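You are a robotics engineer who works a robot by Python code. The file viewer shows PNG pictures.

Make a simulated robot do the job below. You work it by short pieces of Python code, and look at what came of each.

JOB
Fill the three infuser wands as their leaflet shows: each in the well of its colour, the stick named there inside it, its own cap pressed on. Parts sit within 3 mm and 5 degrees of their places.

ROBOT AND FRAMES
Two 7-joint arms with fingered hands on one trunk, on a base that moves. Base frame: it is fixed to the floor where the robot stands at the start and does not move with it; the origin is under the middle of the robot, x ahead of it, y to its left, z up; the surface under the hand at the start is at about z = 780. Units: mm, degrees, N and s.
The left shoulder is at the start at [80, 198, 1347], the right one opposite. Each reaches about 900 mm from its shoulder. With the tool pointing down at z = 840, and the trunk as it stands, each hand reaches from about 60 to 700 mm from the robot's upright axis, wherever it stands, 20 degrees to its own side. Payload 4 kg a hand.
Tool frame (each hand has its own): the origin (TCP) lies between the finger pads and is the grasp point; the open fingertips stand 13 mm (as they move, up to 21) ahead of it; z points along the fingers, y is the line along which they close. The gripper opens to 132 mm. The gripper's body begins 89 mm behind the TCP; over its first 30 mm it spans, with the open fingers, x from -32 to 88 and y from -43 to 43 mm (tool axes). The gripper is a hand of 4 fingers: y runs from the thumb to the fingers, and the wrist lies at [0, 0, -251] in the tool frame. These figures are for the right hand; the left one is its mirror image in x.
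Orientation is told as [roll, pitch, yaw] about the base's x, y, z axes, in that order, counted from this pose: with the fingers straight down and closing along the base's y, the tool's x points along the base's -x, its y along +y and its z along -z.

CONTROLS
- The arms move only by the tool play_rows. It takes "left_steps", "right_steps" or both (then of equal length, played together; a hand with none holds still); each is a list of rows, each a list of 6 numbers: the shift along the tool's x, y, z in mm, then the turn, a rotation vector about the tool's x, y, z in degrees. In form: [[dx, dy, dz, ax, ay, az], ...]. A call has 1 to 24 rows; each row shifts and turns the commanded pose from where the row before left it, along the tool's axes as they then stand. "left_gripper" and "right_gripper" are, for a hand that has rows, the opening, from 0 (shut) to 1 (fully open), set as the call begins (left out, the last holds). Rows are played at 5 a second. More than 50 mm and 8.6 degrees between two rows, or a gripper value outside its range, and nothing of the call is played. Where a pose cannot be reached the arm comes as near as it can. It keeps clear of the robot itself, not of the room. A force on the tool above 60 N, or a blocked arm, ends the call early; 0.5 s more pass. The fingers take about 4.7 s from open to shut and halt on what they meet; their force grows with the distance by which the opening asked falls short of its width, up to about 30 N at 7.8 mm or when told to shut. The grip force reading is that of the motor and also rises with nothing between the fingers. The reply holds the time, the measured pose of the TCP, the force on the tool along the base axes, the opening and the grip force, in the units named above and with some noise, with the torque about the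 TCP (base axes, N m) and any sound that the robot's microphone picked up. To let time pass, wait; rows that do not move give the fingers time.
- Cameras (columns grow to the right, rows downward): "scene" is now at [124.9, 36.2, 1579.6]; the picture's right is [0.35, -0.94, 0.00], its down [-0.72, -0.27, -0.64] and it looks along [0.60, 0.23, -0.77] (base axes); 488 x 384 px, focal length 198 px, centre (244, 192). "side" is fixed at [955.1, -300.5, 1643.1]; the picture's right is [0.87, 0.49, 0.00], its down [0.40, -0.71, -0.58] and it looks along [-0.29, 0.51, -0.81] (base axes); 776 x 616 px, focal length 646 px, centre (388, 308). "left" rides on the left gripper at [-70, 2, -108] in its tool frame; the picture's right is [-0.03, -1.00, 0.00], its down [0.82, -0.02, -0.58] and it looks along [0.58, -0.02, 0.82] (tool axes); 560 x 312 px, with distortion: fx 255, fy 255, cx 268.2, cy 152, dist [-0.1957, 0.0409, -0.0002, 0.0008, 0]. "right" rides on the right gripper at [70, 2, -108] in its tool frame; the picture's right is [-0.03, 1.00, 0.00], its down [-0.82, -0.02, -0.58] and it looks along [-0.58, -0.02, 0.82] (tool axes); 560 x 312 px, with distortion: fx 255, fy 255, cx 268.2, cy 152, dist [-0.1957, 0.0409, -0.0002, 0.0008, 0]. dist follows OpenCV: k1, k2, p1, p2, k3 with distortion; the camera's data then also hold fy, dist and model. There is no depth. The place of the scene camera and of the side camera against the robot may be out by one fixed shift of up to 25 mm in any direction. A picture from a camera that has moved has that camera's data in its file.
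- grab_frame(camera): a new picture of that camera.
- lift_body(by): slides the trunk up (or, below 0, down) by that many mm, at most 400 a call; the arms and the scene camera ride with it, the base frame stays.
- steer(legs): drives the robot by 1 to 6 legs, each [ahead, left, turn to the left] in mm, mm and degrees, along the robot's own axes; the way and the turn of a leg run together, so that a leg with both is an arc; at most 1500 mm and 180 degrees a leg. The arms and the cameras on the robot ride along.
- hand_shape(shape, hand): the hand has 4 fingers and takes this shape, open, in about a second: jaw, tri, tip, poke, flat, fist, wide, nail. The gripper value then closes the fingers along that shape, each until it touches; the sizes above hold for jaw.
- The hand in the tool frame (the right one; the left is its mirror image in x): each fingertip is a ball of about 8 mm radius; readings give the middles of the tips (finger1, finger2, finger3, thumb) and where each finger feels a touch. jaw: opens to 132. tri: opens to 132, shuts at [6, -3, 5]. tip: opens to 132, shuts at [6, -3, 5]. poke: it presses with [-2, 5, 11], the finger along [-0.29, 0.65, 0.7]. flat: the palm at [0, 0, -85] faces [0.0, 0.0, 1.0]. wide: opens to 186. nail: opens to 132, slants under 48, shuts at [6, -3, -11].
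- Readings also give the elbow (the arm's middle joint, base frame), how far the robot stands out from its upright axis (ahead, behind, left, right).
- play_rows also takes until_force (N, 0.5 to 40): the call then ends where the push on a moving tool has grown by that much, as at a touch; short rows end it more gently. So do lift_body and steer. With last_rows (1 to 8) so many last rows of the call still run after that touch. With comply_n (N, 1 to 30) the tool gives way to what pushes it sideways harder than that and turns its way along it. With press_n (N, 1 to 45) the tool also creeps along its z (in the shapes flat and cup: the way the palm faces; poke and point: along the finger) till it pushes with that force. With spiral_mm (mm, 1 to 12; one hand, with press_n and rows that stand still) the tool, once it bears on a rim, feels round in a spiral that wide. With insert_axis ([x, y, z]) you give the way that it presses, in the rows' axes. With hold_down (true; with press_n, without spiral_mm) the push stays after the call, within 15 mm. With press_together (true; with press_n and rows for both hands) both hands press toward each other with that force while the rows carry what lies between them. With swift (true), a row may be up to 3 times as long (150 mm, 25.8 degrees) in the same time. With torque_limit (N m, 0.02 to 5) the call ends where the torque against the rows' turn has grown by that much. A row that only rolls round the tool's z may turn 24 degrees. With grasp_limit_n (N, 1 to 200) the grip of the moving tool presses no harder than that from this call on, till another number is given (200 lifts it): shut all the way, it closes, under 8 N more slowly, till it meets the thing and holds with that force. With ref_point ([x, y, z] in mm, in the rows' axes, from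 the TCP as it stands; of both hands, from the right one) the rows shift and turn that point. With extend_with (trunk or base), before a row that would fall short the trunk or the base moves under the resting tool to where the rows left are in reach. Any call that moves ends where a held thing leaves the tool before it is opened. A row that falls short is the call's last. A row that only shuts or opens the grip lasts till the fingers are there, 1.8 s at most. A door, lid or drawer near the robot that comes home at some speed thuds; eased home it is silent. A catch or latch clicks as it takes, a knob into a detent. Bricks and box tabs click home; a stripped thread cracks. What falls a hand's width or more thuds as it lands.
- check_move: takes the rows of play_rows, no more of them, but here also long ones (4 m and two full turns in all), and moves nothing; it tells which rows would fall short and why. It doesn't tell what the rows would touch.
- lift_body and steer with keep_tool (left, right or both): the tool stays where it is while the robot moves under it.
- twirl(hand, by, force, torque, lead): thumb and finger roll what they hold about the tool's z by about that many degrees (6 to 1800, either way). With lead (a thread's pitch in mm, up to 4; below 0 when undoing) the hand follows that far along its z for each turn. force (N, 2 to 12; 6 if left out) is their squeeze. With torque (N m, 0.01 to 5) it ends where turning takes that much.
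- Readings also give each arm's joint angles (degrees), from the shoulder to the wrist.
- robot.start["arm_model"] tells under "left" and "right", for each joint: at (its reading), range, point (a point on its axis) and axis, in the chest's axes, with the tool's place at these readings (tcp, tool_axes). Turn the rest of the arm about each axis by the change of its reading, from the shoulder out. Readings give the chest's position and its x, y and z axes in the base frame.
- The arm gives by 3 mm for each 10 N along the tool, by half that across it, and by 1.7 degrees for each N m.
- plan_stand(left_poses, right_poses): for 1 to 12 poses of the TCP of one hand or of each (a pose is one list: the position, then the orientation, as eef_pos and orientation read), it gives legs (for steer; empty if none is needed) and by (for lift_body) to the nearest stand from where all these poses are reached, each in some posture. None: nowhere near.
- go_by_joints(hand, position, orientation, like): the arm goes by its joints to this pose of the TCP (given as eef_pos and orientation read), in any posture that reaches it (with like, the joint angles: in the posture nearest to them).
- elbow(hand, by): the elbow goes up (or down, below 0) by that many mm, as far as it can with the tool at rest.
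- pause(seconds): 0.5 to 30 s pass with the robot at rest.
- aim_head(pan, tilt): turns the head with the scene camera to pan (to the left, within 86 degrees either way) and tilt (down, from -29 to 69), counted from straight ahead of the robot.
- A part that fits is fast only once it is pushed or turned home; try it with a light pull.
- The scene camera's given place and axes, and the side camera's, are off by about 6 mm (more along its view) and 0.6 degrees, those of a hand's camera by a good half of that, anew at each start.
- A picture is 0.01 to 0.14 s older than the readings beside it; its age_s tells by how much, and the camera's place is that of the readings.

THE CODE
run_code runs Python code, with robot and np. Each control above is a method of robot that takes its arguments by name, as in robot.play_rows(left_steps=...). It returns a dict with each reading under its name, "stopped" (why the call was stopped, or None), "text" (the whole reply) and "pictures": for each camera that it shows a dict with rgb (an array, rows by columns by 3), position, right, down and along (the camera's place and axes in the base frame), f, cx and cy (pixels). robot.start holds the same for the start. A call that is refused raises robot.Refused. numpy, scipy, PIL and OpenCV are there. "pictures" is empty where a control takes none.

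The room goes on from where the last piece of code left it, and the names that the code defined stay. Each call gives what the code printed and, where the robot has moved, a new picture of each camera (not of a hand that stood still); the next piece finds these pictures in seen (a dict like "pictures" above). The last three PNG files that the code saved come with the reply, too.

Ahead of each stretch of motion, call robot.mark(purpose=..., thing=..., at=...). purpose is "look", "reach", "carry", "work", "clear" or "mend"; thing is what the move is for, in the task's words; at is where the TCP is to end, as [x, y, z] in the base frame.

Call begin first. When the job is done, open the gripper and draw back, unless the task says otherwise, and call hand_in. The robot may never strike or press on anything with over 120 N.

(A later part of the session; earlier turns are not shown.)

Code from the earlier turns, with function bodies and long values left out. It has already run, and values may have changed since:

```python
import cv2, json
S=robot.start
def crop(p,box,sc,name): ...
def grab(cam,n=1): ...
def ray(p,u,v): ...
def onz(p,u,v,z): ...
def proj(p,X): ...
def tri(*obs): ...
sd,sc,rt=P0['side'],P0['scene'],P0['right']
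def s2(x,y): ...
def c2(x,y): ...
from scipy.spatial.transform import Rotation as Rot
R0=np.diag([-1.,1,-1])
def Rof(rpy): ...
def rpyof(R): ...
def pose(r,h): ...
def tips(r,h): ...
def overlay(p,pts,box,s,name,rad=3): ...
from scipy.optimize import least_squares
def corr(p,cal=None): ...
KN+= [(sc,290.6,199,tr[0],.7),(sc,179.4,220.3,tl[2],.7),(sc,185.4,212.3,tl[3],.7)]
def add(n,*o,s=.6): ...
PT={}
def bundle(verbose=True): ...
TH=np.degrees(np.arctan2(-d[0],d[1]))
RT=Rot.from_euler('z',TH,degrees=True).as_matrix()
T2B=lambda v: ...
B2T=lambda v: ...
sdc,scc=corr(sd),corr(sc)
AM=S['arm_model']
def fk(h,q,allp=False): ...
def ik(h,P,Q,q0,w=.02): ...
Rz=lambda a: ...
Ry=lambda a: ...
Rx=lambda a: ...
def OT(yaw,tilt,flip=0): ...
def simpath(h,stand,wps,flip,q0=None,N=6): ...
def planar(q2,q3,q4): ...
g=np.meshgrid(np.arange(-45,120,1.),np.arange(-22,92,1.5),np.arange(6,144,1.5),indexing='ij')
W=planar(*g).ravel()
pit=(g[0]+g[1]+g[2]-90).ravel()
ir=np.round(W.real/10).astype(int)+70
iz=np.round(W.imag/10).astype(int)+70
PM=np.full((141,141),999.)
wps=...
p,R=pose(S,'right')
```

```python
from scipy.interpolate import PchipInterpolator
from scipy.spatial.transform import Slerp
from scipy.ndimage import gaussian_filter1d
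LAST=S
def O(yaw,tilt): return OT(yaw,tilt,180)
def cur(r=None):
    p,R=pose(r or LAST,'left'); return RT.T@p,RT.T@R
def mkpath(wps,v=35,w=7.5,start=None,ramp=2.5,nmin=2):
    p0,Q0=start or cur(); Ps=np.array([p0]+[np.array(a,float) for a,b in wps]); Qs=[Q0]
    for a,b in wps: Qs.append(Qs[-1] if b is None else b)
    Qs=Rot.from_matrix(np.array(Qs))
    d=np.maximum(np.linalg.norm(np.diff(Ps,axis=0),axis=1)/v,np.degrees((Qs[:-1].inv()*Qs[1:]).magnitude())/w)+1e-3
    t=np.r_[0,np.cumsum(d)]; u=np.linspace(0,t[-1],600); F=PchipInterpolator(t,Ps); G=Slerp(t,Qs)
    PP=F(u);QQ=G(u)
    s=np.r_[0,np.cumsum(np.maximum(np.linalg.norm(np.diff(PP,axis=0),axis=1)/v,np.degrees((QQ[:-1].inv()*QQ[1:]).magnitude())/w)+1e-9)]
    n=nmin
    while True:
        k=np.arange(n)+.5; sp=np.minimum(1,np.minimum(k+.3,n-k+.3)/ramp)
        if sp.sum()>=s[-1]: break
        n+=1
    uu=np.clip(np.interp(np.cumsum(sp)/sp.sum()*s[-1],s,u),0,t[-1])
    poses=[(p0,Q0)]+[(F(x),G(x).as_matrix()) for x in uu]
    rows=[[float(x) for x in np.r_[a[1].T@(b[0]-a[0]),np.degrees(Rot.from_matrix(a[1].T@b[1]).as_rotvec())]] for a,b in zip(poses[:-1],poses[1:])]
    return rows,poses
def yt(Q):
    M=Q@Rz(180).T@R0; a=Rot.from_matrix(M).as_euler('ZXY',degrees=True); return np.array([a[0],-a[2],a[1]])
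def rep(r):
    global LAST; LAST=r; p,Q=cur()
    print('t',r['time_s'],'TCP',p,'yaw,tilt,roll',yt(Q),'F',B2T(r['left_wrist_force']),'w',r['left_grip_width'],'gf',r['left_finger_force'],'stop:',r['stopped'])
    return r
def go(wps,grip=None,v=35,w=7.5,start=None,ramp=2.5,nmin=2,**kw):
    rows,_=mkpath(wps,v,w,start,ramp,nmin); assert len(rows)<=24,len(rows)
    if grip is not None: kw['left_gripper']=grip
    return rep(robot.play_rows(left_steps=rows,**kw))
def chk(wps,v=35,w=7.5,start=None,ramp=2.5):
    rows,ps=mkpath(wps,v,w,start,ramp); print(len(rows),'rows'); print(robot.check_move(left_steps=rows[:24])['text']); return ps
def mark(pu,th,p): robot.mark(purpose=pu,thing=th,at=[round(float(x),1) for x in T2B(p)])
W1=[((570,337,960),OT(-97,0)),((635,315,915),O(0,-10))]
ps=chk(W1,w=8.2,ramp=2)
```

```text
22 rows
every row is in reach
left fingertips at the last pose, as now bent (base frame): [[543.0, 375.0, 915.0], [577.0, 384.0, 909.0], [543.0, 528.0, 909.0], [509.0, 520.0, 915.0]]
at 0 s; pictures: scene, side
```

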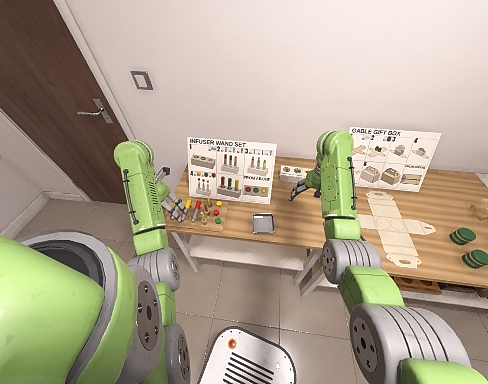

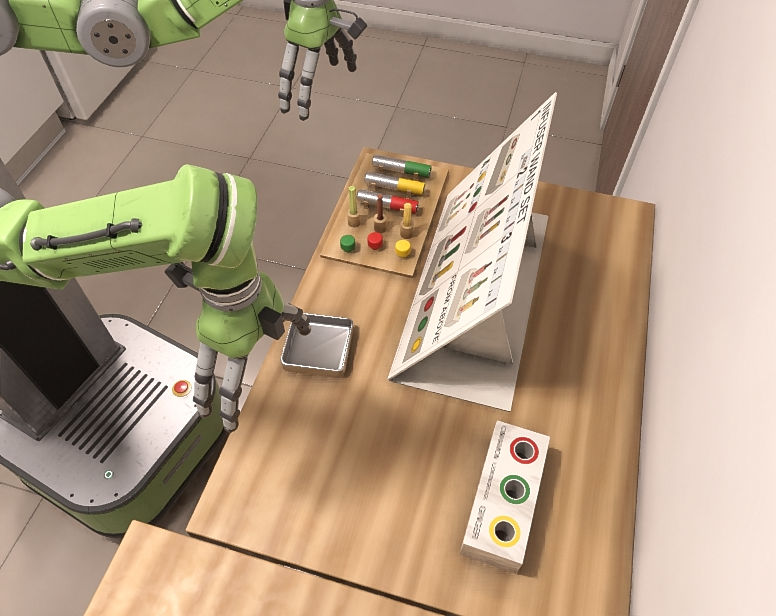

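```python
mark('reach','red infuser wand',(635,315,915))
r=go(W1,grip=33/132,w=8.2,ramp=2)
print(r['text'])
def grab(cam,n=4):
    ps=[robot.grab_frame(camera=cam)['pictures'][cam] for i in range(n)]
    p=dict(ps[-1]); p['rgb']=np.clip(np.mean([q['rgb'] for q in ps],0)+.5,0,255).astype(np.uint8); p['cam']=cam
    for k in ['position','right','down','along']: p[k]=np.mean([q[k] for q in ps],0)
    p['sdpos']=np.std([q['position'] for q in ps],0)
    return p
PICS={}
def snap(n,cams=('left','side','scene')):
    PICS[n]={c:grab(c) for c in cams}; PICS[n]['r']=LAST; return PICS[n]
A=snap(1); print(A['left']['sdpos'])
pts=np.vstack([tips(LAST,'left')]+[PT[k] for k in ['cG','cR','cY','sG','sR','sY','bBR','bFR','bFL']])
overlay(corr(A['left']),pts,(0,0,560,312),2.8,'a.png')
overlay(corr(A['side']),pts,(300,60,500,280),5,'b.png')
```

```text
t 5.6 TCP [631.3 314.9 916.3] yaw,tilt,roll [ -0.  -10.    0.2] F [ 0.   0.  -0.8] w 32.4 gf 0.1 stop: None
time_s: 5.6
left_eef_pos: [541.9, 451.7, 916.3]
left_orientation: [-0.2, -10.0, -166.7]
left_wrist_force: [0.0, 0.0, -0.8]
left_torque: [0.01, 0.03, 0.0]
left_grip_width: 32.4
left_finger_force: 0.1
left_shape: jaw
left_fingertips: [[-18.4, 24.7, 5.1], [18.4, 23.4, 6.2], [18.3, -23.9, 5.0], [-17.3, -23.8, 5.0]]
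left_joint angles: [27.5, 31.6, 43.2, 16.9, 132.8, 126.2, 30.9]
left_elbow: [310.4, 319.2, 1194.0]
right_eef_pos: [635.5, -30.0, 1002.4]
right_orientation: [-0.1, 0.0, 0.0]
right_wrist_force: [0.5, 0.2, 0.0]
right_torque: [0.04, -0.02, 0.0]
right_grip_width: 132.1
right_finger_force: 0.2
right_shape: jaw
right_fingertips: [[17.7, 73.9, 5.6], [-17.8, 74.3, 5.2], [-17.7, -74.1, 5.8], [17.9, -73.2, 4.7]]
right_joint angles: [-16.8, 52.2, -2.7, 65.2, 115.8, 152.8, 42.6]
right_elbow: [351.7, -114.0, 1163.0]
left joints allow a turn about the tool's z of: [200.0, -150.0]
trunk travel left (down, up): [-756.0, 84.0]
robot x, y, heading: [0.1, 1.4, -0.1]
stands out: [697.0, 275.0, 519.0, 281.0]
chest position: [4.7, 1.3, 1345.3]
chest axes: [[1.0, 0.0, -0.0033], [0.0, 1.0, -0.0013], [0.0033, 0.0013, 1.0]]
head pan, tilt: [20.7, 50.0]
[0. 0. 0.]
at 6 s; pictures: scene, left, side, a.png, b.png
```

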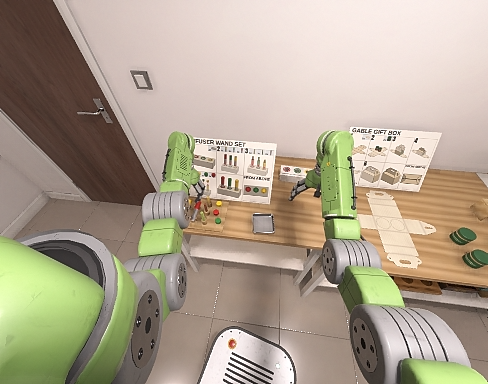

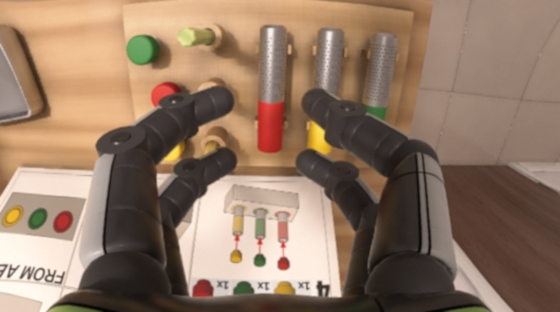

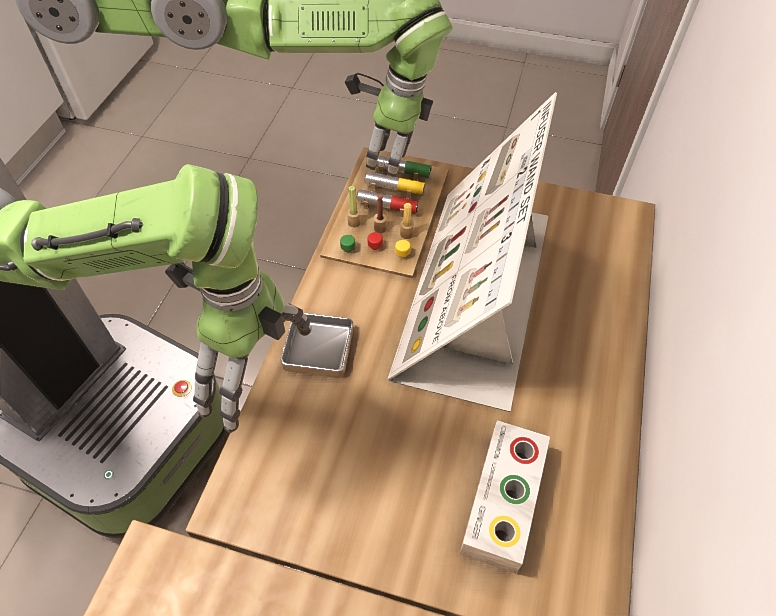

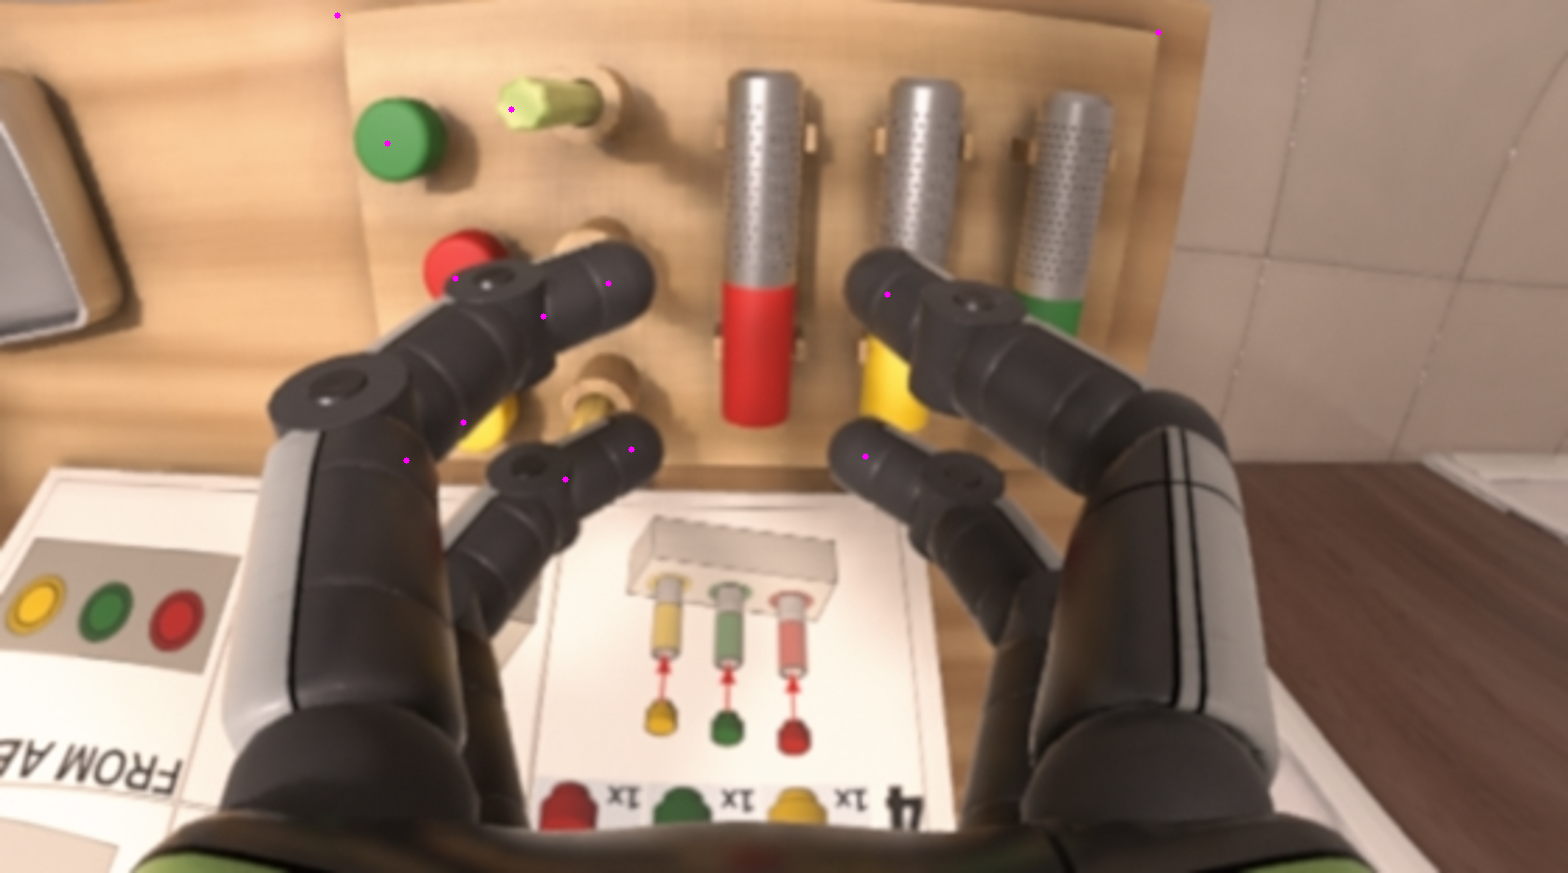

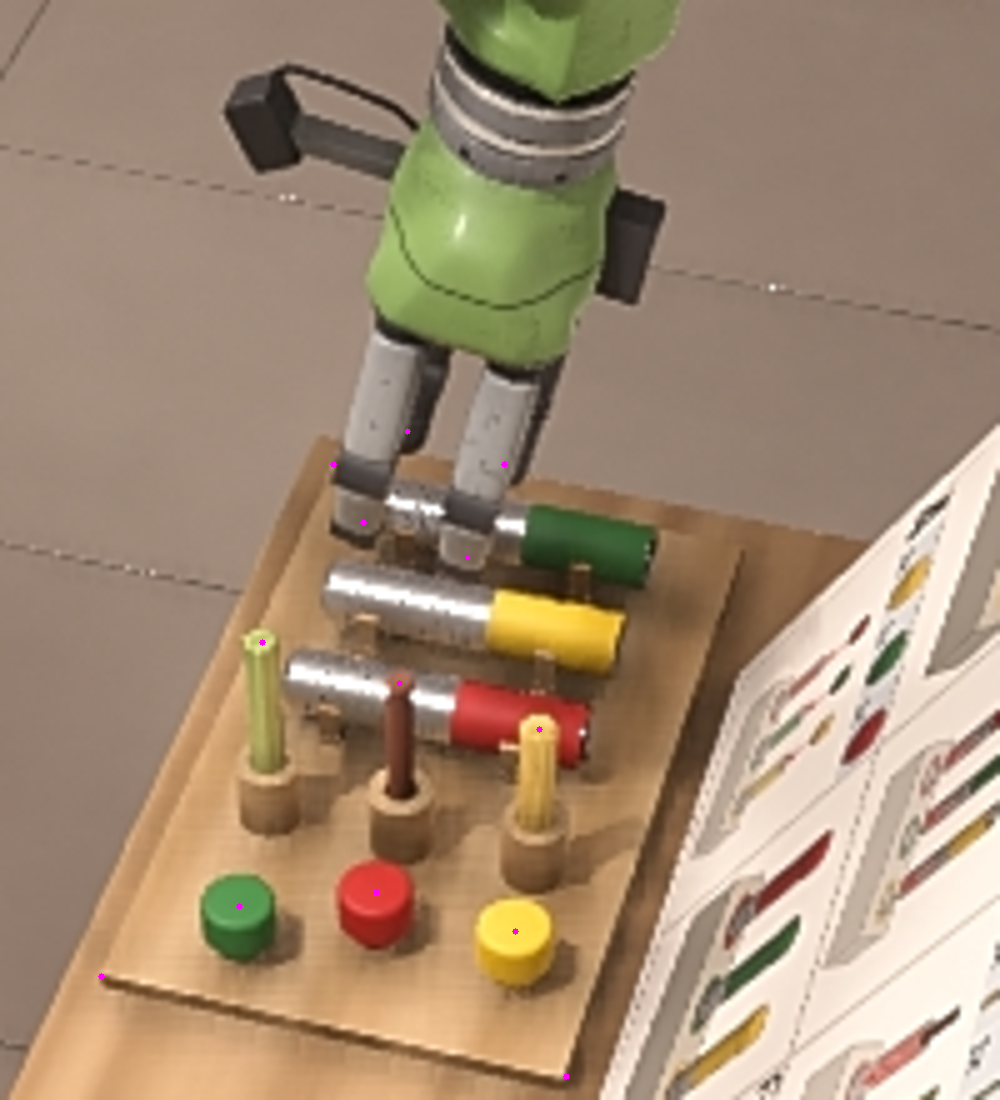

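```python
L1=A['left']
def h1(x,y): return (L1,x/2.8,y/2.8)
for X,uv in zip(tips(LAST,'left'),[(611,283),(628,449),(864,453),(889,291)]): KN.append((*h1(*uv),X,1.2))
add('cG',h1(395,140),s=.8);add('cR',h1(464,270),s=1.2);add('sG',h1(524,105),s=.8);add('bFR',h1(345,13),s=1);add('bFL',h1(1160,33),s=1);add('tFL',h1(1212,5),s=1.5);add('lBR',h1(52,467),s=1);add('lBL',h1(915,493),s=1.5)
bundle()
for n in PT: print(n,B2T(PT[n]))
def toolplane(p,r,u,v,ax,val):
    P,R=pose(r,'left'); o,d=ray(corr(p),u,v); o=R.T@(o-P); d=R.T@d; return o+d*(val-o[ax])/d[ax]
for uv,x in [((338,387),-28),((490,281),-27),((270,408),-28),((530,467),9),((972,302),-27)]: print(toolplane(L1,LAST,uv[0]/2.8,uv[1]/2.8,0,x))
def trit(*obs):
    X,e=tri(*[(corr(o[0]),o[1],o[2]) for o in obs]); return B2T(X),np.array(e)
def onzt(p,u,v,z): return B2T(onz(corr(p),u,v,z))
for n,a,b,c,d in [('R',(288,363),(766,73),(642,432),(756,414)),('Y',(335,256),(926,82),(681,322),(893,418))]:
    print(n,trit(s2(*a),h1(*b)),trit(s2(*c),h1(*d)))
print('G',trit(s2(380,153),h1(1078,96)))
crop(L1,(230,10,420,170),6,'a.png'); crop(sd,(345,145,445,225),12,'b.png')
```

```text
side [1.27, 0.55, -2.63, -0.0, 0.03, 0.03]
scene [-1.47, -0.27, -5.89, -0.4, -0.27, 0.14]
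left [0.89, 0.83, -1.09, -0.1, 0.02, -0.03]
right [1.72, 1.0, 9.73, -0.07, 0.06, 0.09]
shift [3.22, 9.82, 15.32]
wR [ 948.1 -110.9  830.8]
wG [ 944.6 -168.8  831.4]
wY [ 941.5 -226.3  830.9]
cG [591.5 202.1 808.6]
cR [635.2 221.5 808.8]
cY [688.  216.3 810.3]
sG [582.7 265.4 874.5]
sR [631.7 266.1 867.4]
sY [681.8 265.6 859.4]
lTL [ 882.1  387.6 1042.2]
lTR [ 883.4  -30.8 1043.9]
lBR [732.1 -31.9 785.2]
lBL [730.9 386.7 784.6]
bBR [717.  178.1 786.1]
bFR [547.7 176.1 786.3]
bFL [548.1 453.4 788.9]
tFL [533.7 477.1 781. ]
tFR [ 533.8 -326.4  779.2]
estop [168.3  93.9 258.9]
[-28.   47.1 -44.8]
[-27.   38.5 -14.1]
[-28.   53.6 -49.2]
[  9.   38.2 -12.5]
[-27.  -31.  -17.9]
R (array([573.3, 319.2, 804. ]), array([0.3, 0.3])) (array([686.5, 319.3, 805.4]), array([0., 0.]))
Y (array([573.5, 368.2, 804.9]), array([0.4, 0.4])) (array([686.5, 368.1, 806.4]), array([0.1, 0.1]))
G (array([573.4, 418. , 805.2]), array([0.3, 0.3]))
at 6 s; pictures: a.png, b.png
```

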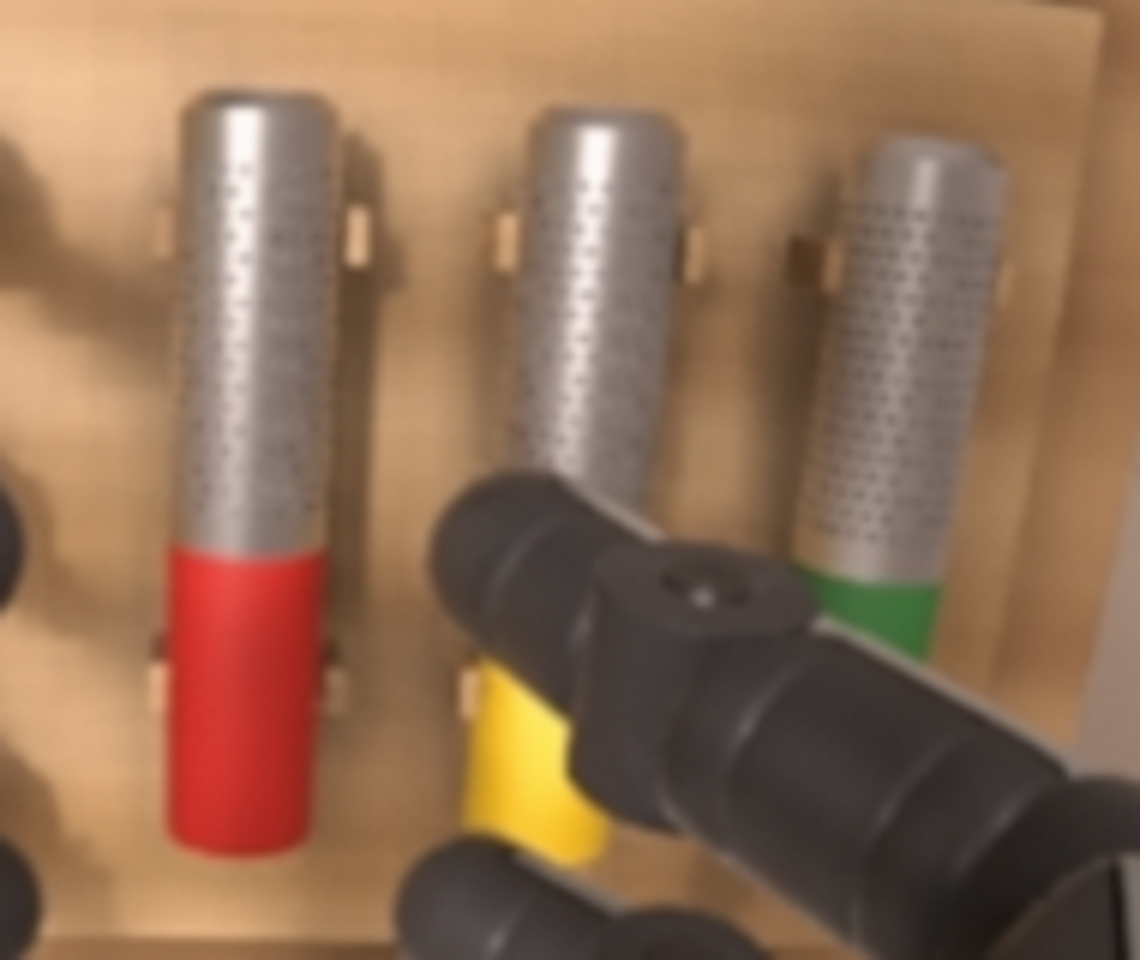

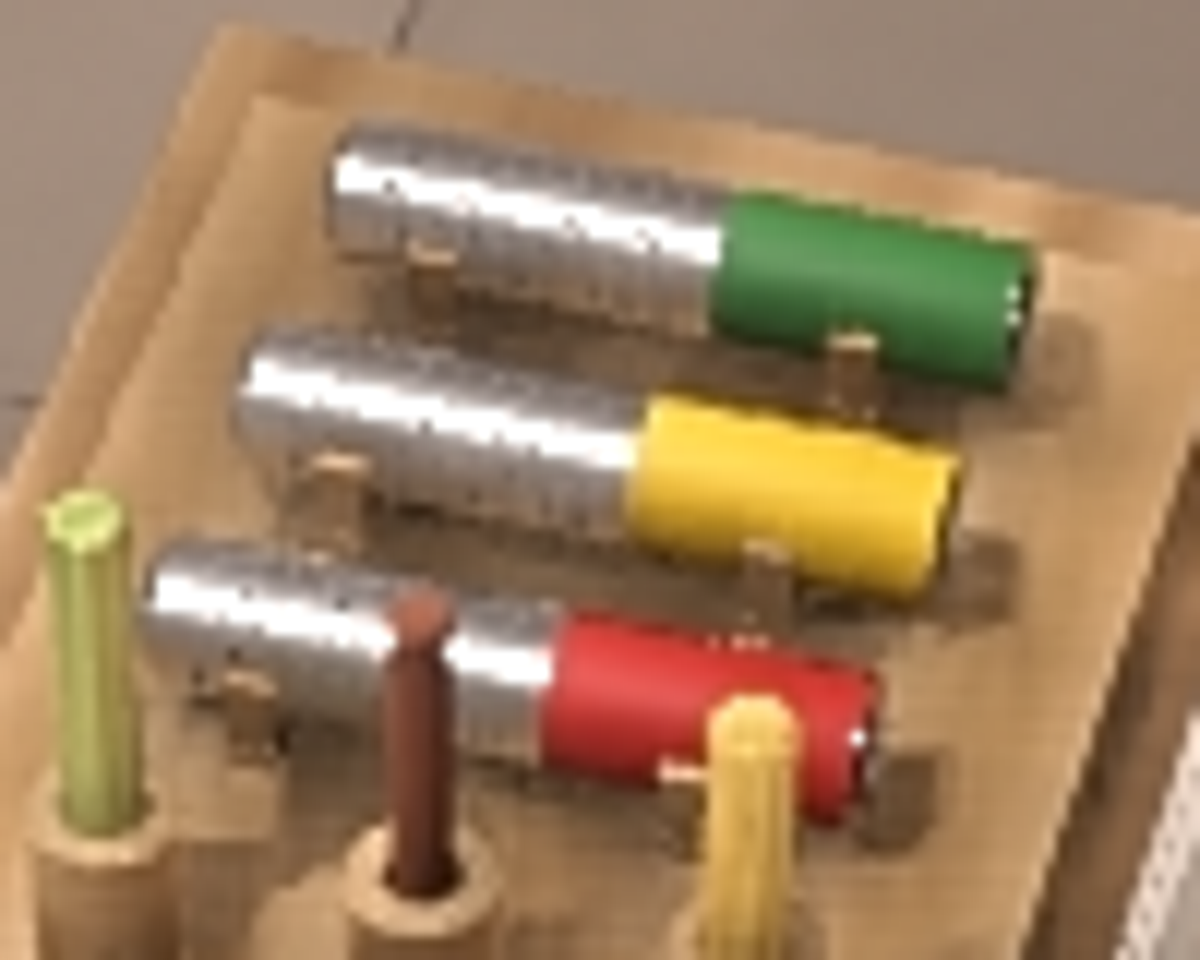

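```python
def O(yaw,tilt,roll=0): return Rz(yaw)@Rx(roll)@Ry(-tilt)@R0@Rz(180)
print(O(0,-8,-10)[:,2]*100)
def sim2(stand,wps,q0,N=5):
    n,l,hd,zc=stand; q=np.array(q0,float); prev=None
    for w in wps:
        w=np.array(w,float); me=0
        for s in (np.linspace(0,1,N+1)[1:] if prev is not None else [1]):
            x=w if prev is None else prev+(w-prev)*s
            q,e=ik('left',Rz(hd).T@(x[:3]-[n,l,zc]),Rz(hd).T@O(*x[3:]),q); me=max(me,e)
        pts=fk('left',q,True)[2]@Rz(hd).T+[n,l,zc]
        print(w,'q',q.round(0),'err %.1f'%me,'elb',pts[3].round(0),'wr',pts[5].round(0)); prev=w
for zc,yw in [(1347,15),(1290,15),(1290,25)]:
    print(zc,yw)
    sim2((225,-130,-30,zc),[(662,418,810,0,-10,-10),(662,418,910,0,-5,0),(700,50,950,10,35,0),(948,-111,940,yw,80,0),(948,-111,872,yw,80,0),(945,-169,872,yw,80,0),(941,-227,872,yw,80,0),(750,-50,930,0,35,0),(583,265,950,0,10,0),(740,-20,920,0,10,0),(790,-140,960,0,10,0),(941,-227,990,0,10,0),(941,-227,990,0,0,0),(790,-140,960,0,0,0),(740,-20,920,0,0,0),(583,265,920,0,0,0)],[74,38,7,37,126,117,2])
```

```text
[-13.9 -17.2 -97.5]
1347 15
[662. 418. 810.   0. -10. -10.] q [ 86.  43.   5.  33. 138. 116.  -5.] err 0.0 elb [ 538.  217. 1137.] wr [ 706.  461. 1054.]
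[662. 418. 910.   0.  -5.   0.] q [ 85.  19.  32.  55. 122. 140. -20.] err 0.0 elb [ 509.  170. 1111.] wr [ 684.  418. 1160.]
[700.  50. 950.  10.  35.   0.] q [ 38. -37.  19. 136. 148. 101.  61.] err 0.0 elb [ 276.  -15. 1041.] wr [ 558.   25. 1156.]
[ 948. -111.  940.   15.   80.    0.] q [  1.   5.  -2.  88.  91.  53. 155.] err 0.0 elb [ 441.  -27. 1014.] wr [ 709. -175.  984.]
[ 948. -111.  872.   15.   80.    0.] q [  1.  12. -12.  78.  80.  50. 172.] err 3.2 elb [ 454.  -34. 1016.] wr [ 709. -175.  920.]
[ 945. -169.  872.   15.   80.    0.] q [ -7.  18. -12.  71.  77.  59. 172.] err 3.7 elb [ 474.  -61. 1025.] wr [ 706. -233.  920.]
[ 941. -227.  872.   15.   80.    0.] q [-13.  25. -12.  62.  76.  66. 172.] err 7.0 elb [ 493.  -96. 1039.] wr [ 702. -290.  925.]
[750. -50. 930.   0.  35.   0.] q [ 17. -23.  12. 130. 141. 102.  70.] err 0.0 elb [ 329.   16. 1021.] wr [ 606.  -50. 1136.]
[583. 265. 950.   0.  10.   0.] q [ 90. -31.  59.  93. 123. 156. -33.] err 0.0 elb [ 401.   21. 1072.] wr [ 539.  265. 1197.]
[740. -20. 920.   0.  10.   0.] q [ 26. -17.  33. 106. 120. 147.  34.] err 0.0 elb [ 420.   -1. 1035.] wr [ 696.  -20. 1167.]
[ 790. -140.  960.    0.   10.    0.] q [  8.  -4.  37.  91. 109. 156.  42.] err 0.0 elb [ 495.  -40. 1061.] wr [ 746. -140. 1207.]
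[ 941. -227.  990.    0.   10.    0.] q [  6.  40.  14.  60. 127. 132.  64.] err 0.0 elb [ 630. -106. 1147.] wr [ 897. -227. 1237.]
[ 941. -227.  990.    0.    0.    0.] q [  8.  51.   9.  46. 130. 135.  62.] err 0.0 elb [ 661. -111. 1190.] wr [ 941. -227. 1241.]
[ 790. -140.  960.    0.    0.    0.] q [ 11.  -5.  55.  68. 106. 164.  36.] err 0.0 elb [ 520.  -45. 1100.] wr [ 790. -140. 1211.]
[740. -20. 920.   0.   0.   0.] q [ 27. -21.  54.  83. 112. 157.  26.] err 0.0 elb [ 451.   -2. 1070.] wr [ 740.  -20. 1171.]
[583. 265. 920.   0.   0.   0.] q [ 84. -33.  67.  79. 120. 148. -24.] err 0.0 elb [ 408.   26. 1088.] wr [ 583.  265. 1171.]
1290 15
[662. 418. 810.   0. -10. -10.] q [ 86.  34.  19.  38. 128. 133. -16.] err 0.0 elb [ 532.  209. 1082.] wr [ 706.  461. 1054.]
[662. 418. 910.   0.  -5.   0.] q [ 85.  16.  48.  47. 114. 150. -28.] err 0.0 elb [ 512.  174. 1086.] wr [ 684.  418. 1160.]
[700.  50. 950.  10.  35.   0.] q [ 38. -33.  24. 141. 138. 120.  51.] err 0.0 elb [310. -10. 978.] wr [ 558.   25. 1156.]
[ 948. -111.  940.   15.   80.    0.] q [  1.   4.   0.  98.  99.  57. 140.] err 0.0 elb [441. -27. 958.] wr [ 709. -175.  984.]
[ 948. -111.  872.   15.   80.    0.] q [  1.   7.  -5.  88.  90.  52. 157.] err 0.0 elb [443. -28. 957.] wr [ 709. -175.  916.]
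[ 945. -169.  872.   15.   80.    0.] q [ -7.  12.  -6.  81.  85.  61. 159.] err 0.0 elb [462. -52. 964.] wr [ 706. -233.  916.]
[ 941. -227.  872.   15.   80.    0.] q [-13.  19.  -7.  73.  80.  68. 161.] err 0.0 elb [482. -85. 976.] wr [ 702. -291.  916.]
[750. -50. 930.   0.  35.   0.] q [ 17. -24.  23. 131. 133. 117.  61.] err 0.0 elb [355.  10. 969.] wr [ 606.  -50. 1136.]
[583. 265. 950.   0.  10.   0.] q [ 90. -43.  85.  80. 121. 158. -35.] err 0.0 elb [ 402.   23. 1068.] wr [ 539.  265. 1197.]
[740. -20. 920.   0.  10.   0.] q [ 26. -26.  56.  97. 109. 160.  23.] err 0.0 elb [ 431.   -2. 1013.] wr [ 696.  -20. 1167.]
[ 790. -140.  960.    0.   10.    0.] q [  8. -12.  64.  76. 102. 164.  35.] err 0.0 elb [ 501.  -43. 1051.] wr [ 746. -140. 1207.]
[ 941. -227.  990.    0.   10.    0.] q [  6.  39.  26.  54. 121. 142.  57.] err 0.0 elb [ 638. -110. 1122.] wr [ 897. -227. 1237.]
[ 941. -227.  990.    0.    0.    0.] q [  8.  50.  21.  40. 122. 145.  55.] err 0.0 elb [ 666. -113. 1163.] wr [ 941. -227. 1241.]
[ 790. -140.  960.    0.    0.    0.] q [ 11. -11.  80.  49. 106. 164.  35.] err 0.0 elb [ 520.  -45. 1100.] wr [ 790. -140. 1211.]
[740. -20. 920.   0.   0.   0.] q [ 26. -32.  82.  66. 112. 158.  25.] err 0.0 elb [ 451.   -2. 1068.] wr [ 740.  -20. 1171.]
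[583. 265. 920.   0.   0.   0.] q [ 84. -46.  95.  63. 121. 147. -23.] err 0.0 elb [ 408.   26. 1090.] wr [ 583.  265. 1171.]
1290 25
[662. 418. 810.   0. -10. -10.] q [ 86.  34.  19.  38. 128. 133. -16.] err 0.0 elb [ 532.  209. 1082.] wr [ 706.  461. 1054.]
[662. 418. 910.   0.  -5.   0.] q [ 85.  16.  48.  47. 114. 150. -28.] err 0.0 elb [ 512.  174. 1086.] wr [ 684.  418. 1160.]
[700.  50. 950.  10.  35.   0.] q [ 38. -33.  24. 141. 138. 120.  51.] err 0.0 elb [310. -10. 978.] wr [ 558.   25. 1156.]
[ 948. -111.  940.   25.   80.    0.] q [ -3.  10.   0.  90.  88.  72. 143.] err 0.0 elb [467. -48. 966.] wr [ 724. -216.  984.]
[ 948. -111.  872.   25.   80.    0.] q [ -3.  13.  -5.  80.  82.  68. 158.] err 0.0 elb [470. -50. 965.] wr [ 724. -216.  916.]
[ 945. -169.  872.   25.   80.    0.] q [-10.  19.  -6.  72.  78.  76. 159.] err 0.0 elb [489. -81. 977.] wr [ 721. -274.  916.]
[ 941. -227.  872.   25.   80.    0.] q [-16.  28.  -8.  61.  74.  82. 162.] err 0.0 elb [ 509. -120.  997.] wr [ 717. -332.  916.]
[750. -50. 930.   0.  35.   0.] q [ 17. -24.  23. 131. 133. 117.  61.] err 0.0 elb [355.  10. 969.] wr [ 606.  -50. 1136.]
[583. 265. 950.   0.  10.   0.] q [ 90. -43.  85.  80. 121. 158. -34.] err 0.0 elb [ 402.   23. 1068.] wr [ 539.  265. 1197.]
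[740. -20. 920.   0.  10.   0.] q [ 26. -26.  56.  97. 109. 160.  23.] err 0.0 elb [ 431.   -2. 1013.] wr [ 696.  -20. 1167.]
[ 790. -140.  960.    0.   10.    0.] q [  8. -12.  64.  76. 102. 164.  35.] err 0.0 elb [ 501.  -43. 1051.] wr [ 746. -140. 1207.]
[ 941. -227.  990.    0.   10.    0.] q [  6.  39.  26.  54. 121. 142.  57.] err 0.0 elb [ 638. -110. 1122.] wr [ 897. -227. 1237.]
[ 941. -227.  990.    0.    0.    0.] q [  8.  50.  21.  40. 122. 145.  55.] err 0.0 elb [ 666. -113. 1163.] wr [ 941. -227. 1241.]
[ 790. -140.  960.    0.    0.    0.] q [ 11. -11.  80.  49. 106. 164.  35.] err 0.0 elb [ 520.  -45. 1100.] wr [ 790. -140. 1211.]
[740. -20. 920.   0.   0.   0.] q [ 26. -32.  82.  66. 112. 158.  25.] err 0.0 elb [ 451.   -2. 1068.] wr [ 740.  -20. 1171.]
[583. 265. 920.   0.   0.   0.] q [ 84. -46.  95.  63. 121. 147. -23.] err 0.0 elb [ 408.   26. 1090.] wr [ 583.  265. 1171.]
at 6 s; pictures: none, as the robot has not moved
```

```python
tgt=T2B((225,-130,0)); x,y,hd=LAST['robot x, y, heading']; turn=TH-30-hd
d=Rz(-hd-turn/2)@(tgt-[x,y,0])/np.sinc(turn/360)
print(tgt,d,turn)
mark('reach','infuser wands and the well stand',cur()[0])
r=rep(robot.steer(legs=[[float(d[0]),float(d[1]),float(turn)]],keep_tool='left'))
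print(r['text'])
```

```text
[248.9 -74.8   0. ] [258.1 -39.1   0. ] -16.602294852273396
t 11.6 TCP [633.5 312.9 915.9] yaw,tilt,roll [-0.2 -9.6  0.1] F [-0.3  1.1  0.5] w 32.4 gf 0.1 stop: None
time_s: 11.6
left_eef_pos: [544.6, 450.2, 915.9]
left_orientation: [-0.1, -9.6, -166.9]
left_wrist_force: [-0.5, 1.0, 0.5]
left_torque: [0.02, -0.01, 0.02]
left_grip_width: 32.4
left_finger_force: 0.1
left_shape: jaw
left_fingertips: [[-18.4, 24.7, 5.1], [18.4, 23.4, 6.2], [18.3, -23.9, 5.0], [-17.3, -23.8, 5.0]]
left_joint angles: [78.1, -19.9, 87.4, 30.5, 124.7, 131.2, -7.7]
left_elbow: [437.2, 188.4, 1157.4]
right_eef_pos: [852.6, -284.2, 1003.2]
right_orientation: [0.0, 0.1, -16.5]
right_wrist_force: [0.1, 0.0, -0.3]
right_torque: [-0.02, 0.02, -0.04]
right_grip_width: 132.1
right_finger_force: 0.1
right_shape: jaw
right_fingertips: [[17.7, 73.9, 5.6], [-17.8, 74.3, 5.2], [-17.7, -74.1, 5.8], [17.9, -73.2, 4.7]]
right_joint angles: [-16.7, 52.6, -3.6, 65.2, 116.7, 151.7, 43.5]
right_elbow: [557.0, -287.3, 1163.8]
trunk travel left (down, up): [-757.0, 83.0]
robot x, y, heading: [255.4, -77.0, -16.4]
stands out: [696.0, 275.0, 671.0, 280.0]
chest position: [255.9, -74.5, 1347.4]
chest axes: [[0.9589, -0.2836, -0.0018], [0.2836, 0.9589, -0.0019], [0.0022, 0.0013, 1.0]]
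head pan, tilt: [20.7, 50.0]
at 12 s; pictures: scene, right, side
```

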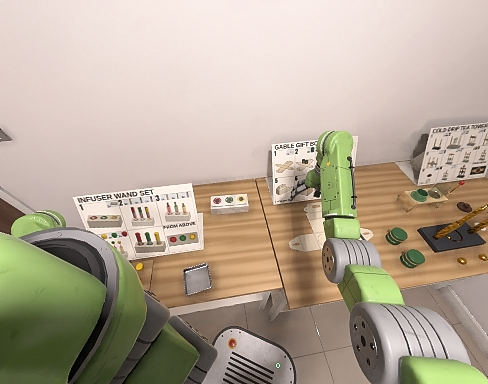

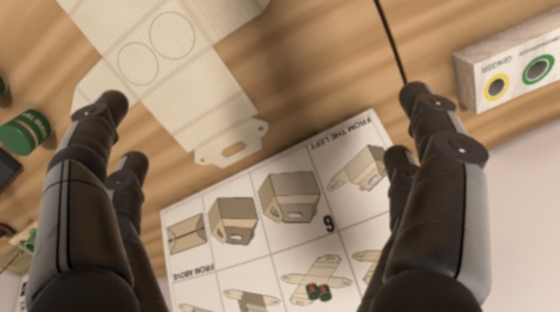

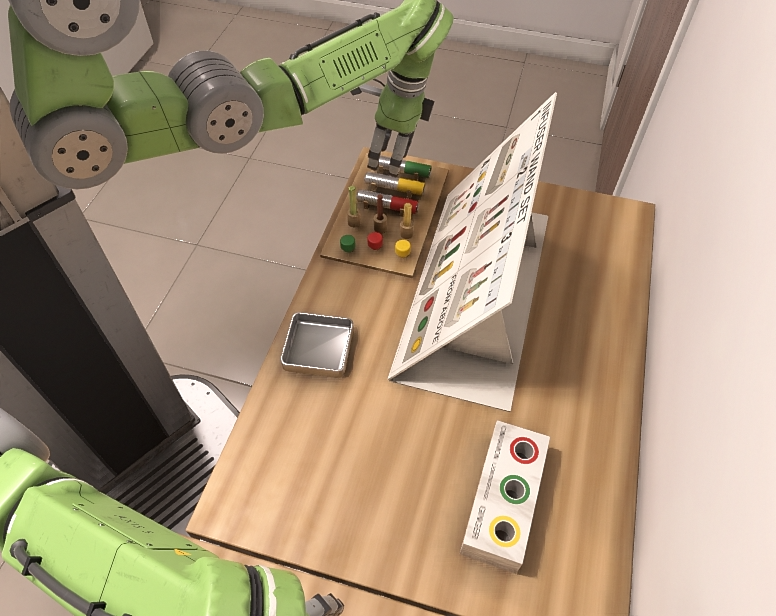

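```python
A2=snap(2,('left','side','scene','right'))
Qg=O(0,-9,-10)
Gg=np.array([662.5,418,805.2])-4.5*Qg[:,2]
pre=Gg-45*Qg[:,2]
mark('reach','green infuser wand',Gg)
go([(pre+[0,0,55],Qg)],grip=30/132)
r=rep(robot.lift_body(by=-55)); print(r['left_joint angles'],r['chest position'])
A=snap(3)
def wandpts(l,z=805.2): return [T2B((n,l,z)) for n in (573.4,640,686.5)]
pts=np.vstack([tips(LAST,'left')]+wandpts(418)+wandpts(368.2)+wandpts(319.2)+[PT[k] for k in ['cG','cR','cY','sG','sR','sY','bBR','bFR','bFL']])
overlay(corr(A['left']),pts,(0,0,560,312),2.8,'a.png')
overlay(corr(A['side']),pts,(320,80,460,240),7,'b.png')
```

```text
t 13.5 TCP [671.4 425.9 908.1] yaw,tilt,roll [  0.   -9.2 -10. ] F [ 0.7 -0.3 -0.2] w 29.6 gf 0.1 stop: None
t 14.7 TCP [671.  426.9 851.9] yaw,tilt,roll [  0.   -9.2 -10. ] F [ 0.2 -0.6  0. ] w 29.6 gf 0.1 stop: None
[86.1, 31.3, 41.9, 16.8, 131.0, 129.8, -14.3] [255.6, -74.2, 1292.5]
at 15 s; pictures: scene, right, left, side, a.png, b.png
```

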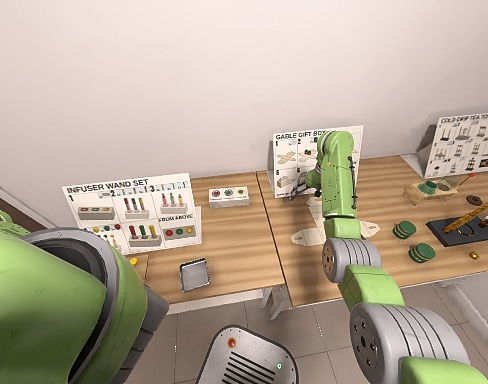

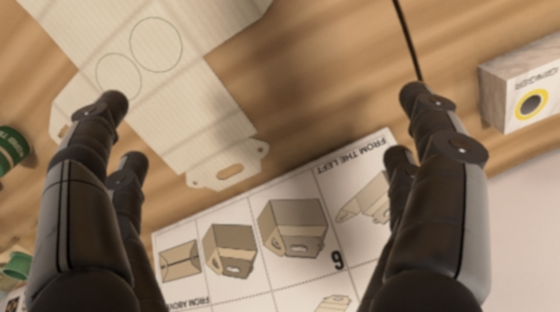

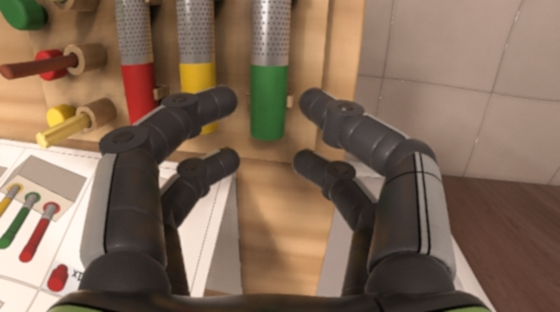

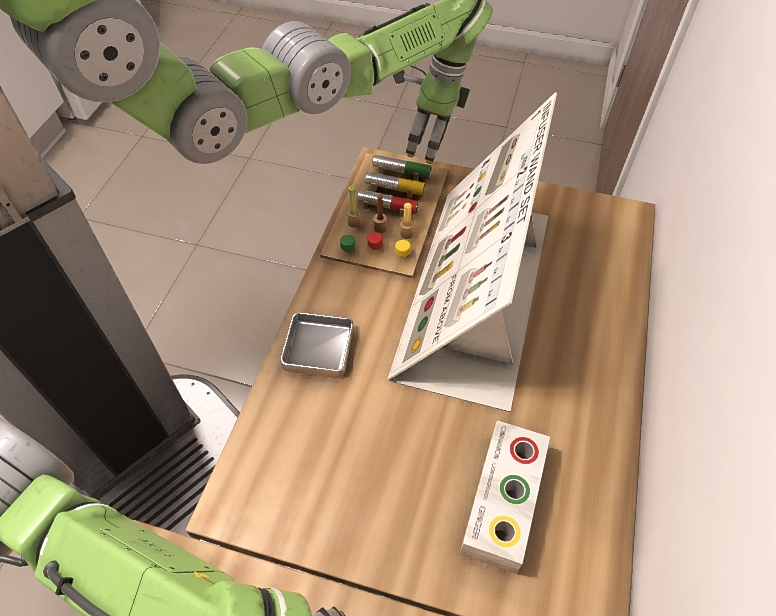

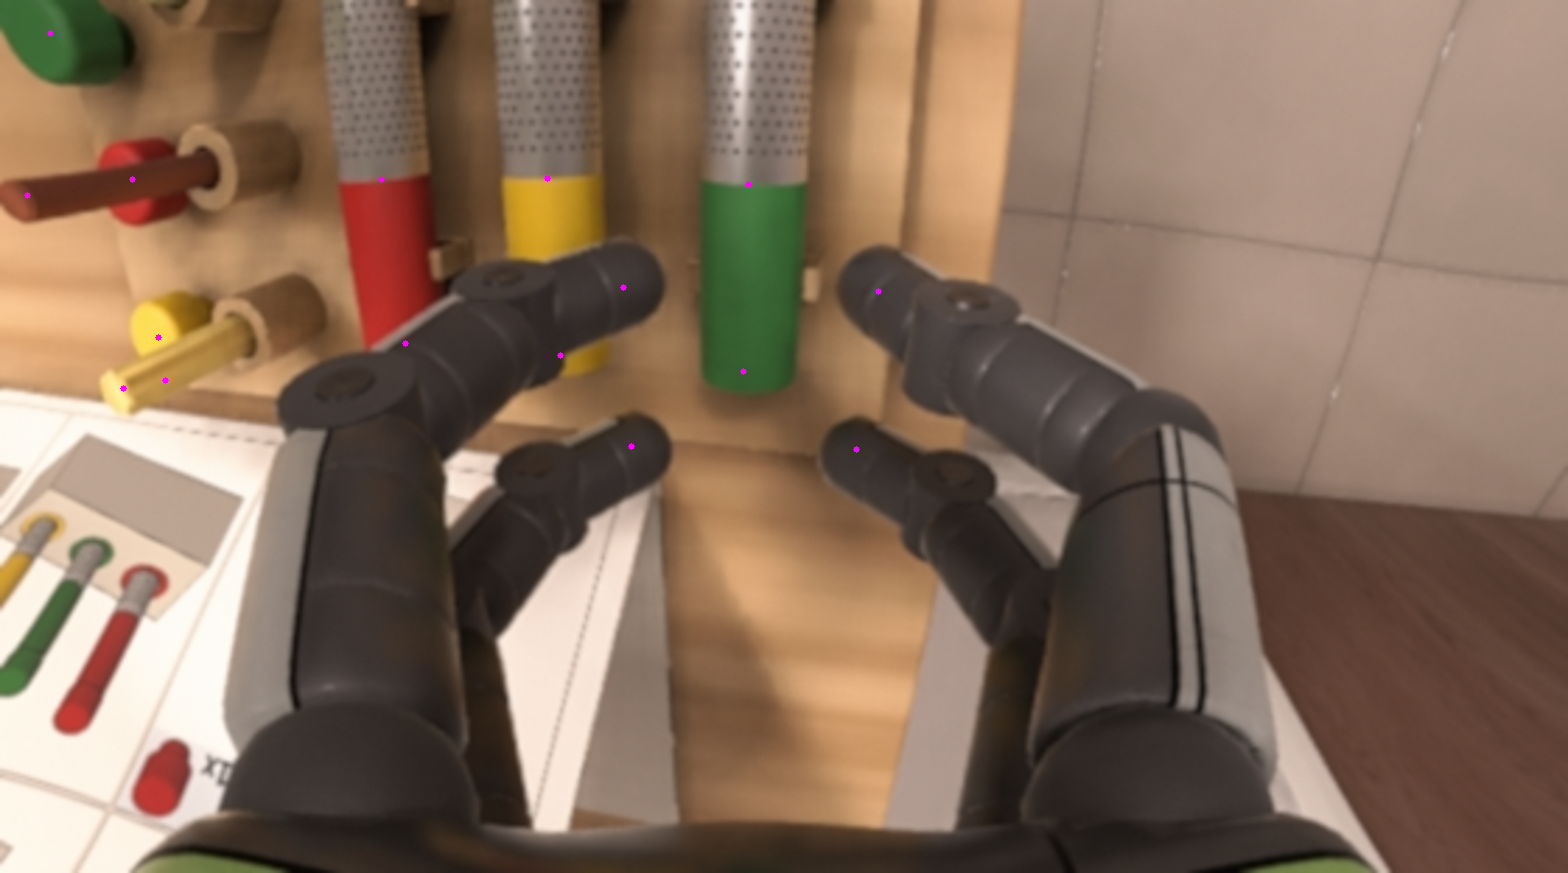

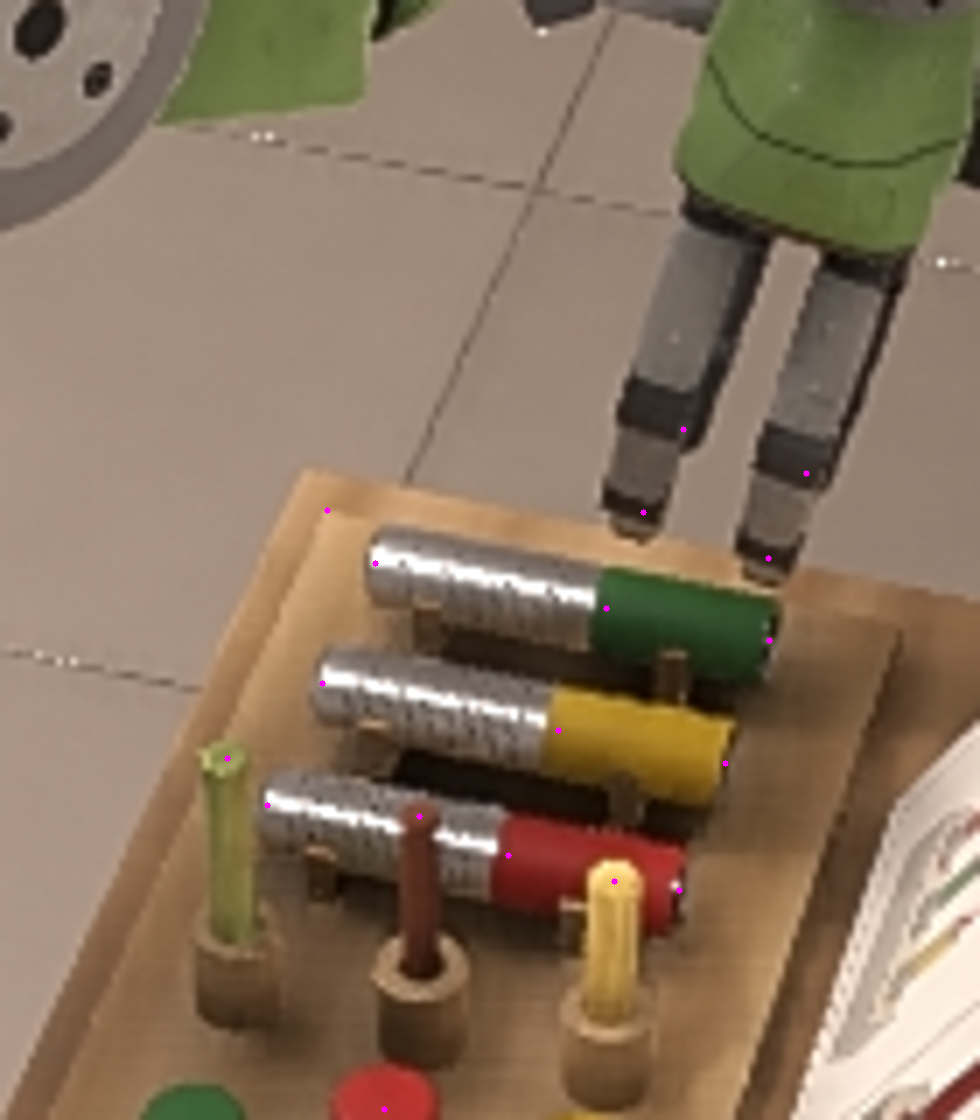

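```python
from scipy.ndimage import map_coordinates
def edge(p,a,b,n=41):
    # strongest colour step between pixel points a and b (corner-origin coords)
    a=np.array(a);b=np.array(b);s=np.linspace(0,1,n);q=a+(b-a)*s[:,None]
    if 'lab' not in p: p['lab']=cv2.cvtColor(p['rgb'].astype(np.float32)/255,cv2.COLOR_RGB2Lab)
    v=np.array([map_coordinates(p['rgb'][...,k].astype(float),[q[:,1]-.5,q[:,0]-.5],order=1) for k in range(3)])
    g=np.linalg.norm(gaussian_filter1d(v,n/np.linalg.norm(b-a)*.6,axis=1,order=1,mode='nearest'),axis=0)
    i=g.argmax(); return q[i],g[i]*n/np.linalg.norm(b-a)
L3=A['left']
def cyl_edges(p,X0,X1,r,k=8,m=3.5):
    pc=corr(p);out=[];X0=T2B(X0);X1=T2B(X1);ax=(X1-X0)/np.linalg.norm(X1-X0)
    for s in np.linspace(0,1,k):
        X=X0+(X1-X0)*s;sdv=np.cross(ax,X-pc['position']);sdv/=np.linalg.norm(sdv)
        for sg in(-1,1):
            e,g=edge(p,proj(pc,X+sg*sdv*(r-m)),proj(pc,X+sg*sdv*(r+m)));o,d=ray(pc,*e);out.append((B2T(o),B2T(d),e))
    return out
def linedist(o,d,c,ax):
    n=np.cross(d,ax);return abs((o-c)@n)/np.linalg.norm(n)
for nm,l,n1,n3 in [('G',419,(642,650),(643,655)),('Y',368.5,(675,683),(643,655)),('R',319.2,(643,655),(643,655))]:
    E=cyl_edges(L1,(n1[0],l,805),(n1[1],l,805),12,4)+cyl_edges(L3,(n3[0],l,805),(n3[1],l,805),12,4)
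    o=least_squares(lambda x:[linedist(a,b,np.array([650,x[0],x[1]]),np.array([1.,0,0]))-x[2] for a,b,e in E],[l,805,12],loss='soft_l1',f_scale=.3)
    print(nm,o.x.round(2).tolist(),o.fun)
    E=E[8:]
    o=least_squares(lambda x:[linedist(a,b,np.array([650,x[0],805]),np.array([1.,0,0]))-x[1] for a,b,e in E],[l,12]);print('  view3 only',o.x)
def h3(x,y): return (L3,x/2.8,y/2.8)
print('cradle',onzt(*h3(812,283),803),onzt(*h1(798,349),803))
print('sR',trit(s2(420,368),h3(16,200)),'sY',trit(s2(587,424),h3(117,392)),'cY',trit(s2(558,668),h3(154,329)),'cR',trit(s2(391,620),h3(123,183),h1(464,270)))
print('hR',trit(s2(421,499),h3(205,166)),'hY',trit(s2(583,538),h3(240,333),h1(598,402)),'hG',trit(s2(260,470),h1(580,103)))
print(LAST['left_fingertips'])
```

```text
G [419.13, 803.69, 11.91] [ 0.4 -0.1 -2.9 -0.3 -3.3 -0.3 -3.5 -0.3  0.3  0.3  0.3  0.2  0.1  0.2  0.1  0.3]
  view3 only [419.4  12. ]
Y [368.74, 803.22, 11.93] [-0.4 -2.7 -0.2 -2.5 -0.4 -2.3 -0.2 -0.   0.4  0.4  0.4  0.2  0.2  0.4  0.2  0.4]
  view3 only [369.6  12.1]
R [318.97, 804.33, 11.72] [ 0.2  0.2  0.   0.2  0.   0.   2.5  0.4 -0.2  0.8 -0.2 -0.5 -0.2 -1.9 -0.2 -2.2]
  view3 only [319.   11.1]
cradle [663.1 433.9 803. ] [662.7 333.2 803. ]
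sR (array([632.5, 264.9, 869.2]), array([0.1, 0.1])) sY (array([682.4, 264.7, 860.8]), array([0.1, 0.1])) cY (array([686.6, 215.7, 810.3]), array([1.3, 1.3])) cR (array([635.5, 220.9, 810.5]), array([0.7, 1.4, 1.6]))
hR (array([632.4, 264.5, 815.6]), array([0.1, 0.1])) hY (array([681.6, 264.5, 813.7]), array([0.7, 1.7, 2.2])) hG (array([582.3, 264.3, 813.8]), array([0.4, 0.4]))
[[-17.6, 22.5, 5.0], [17.8, 23.5, 5.1], [17.8, -22.8, 5.7], [-18.0, -22.7, 5.1]]
at 15 s; pictures: none, as the robot has not moved
```

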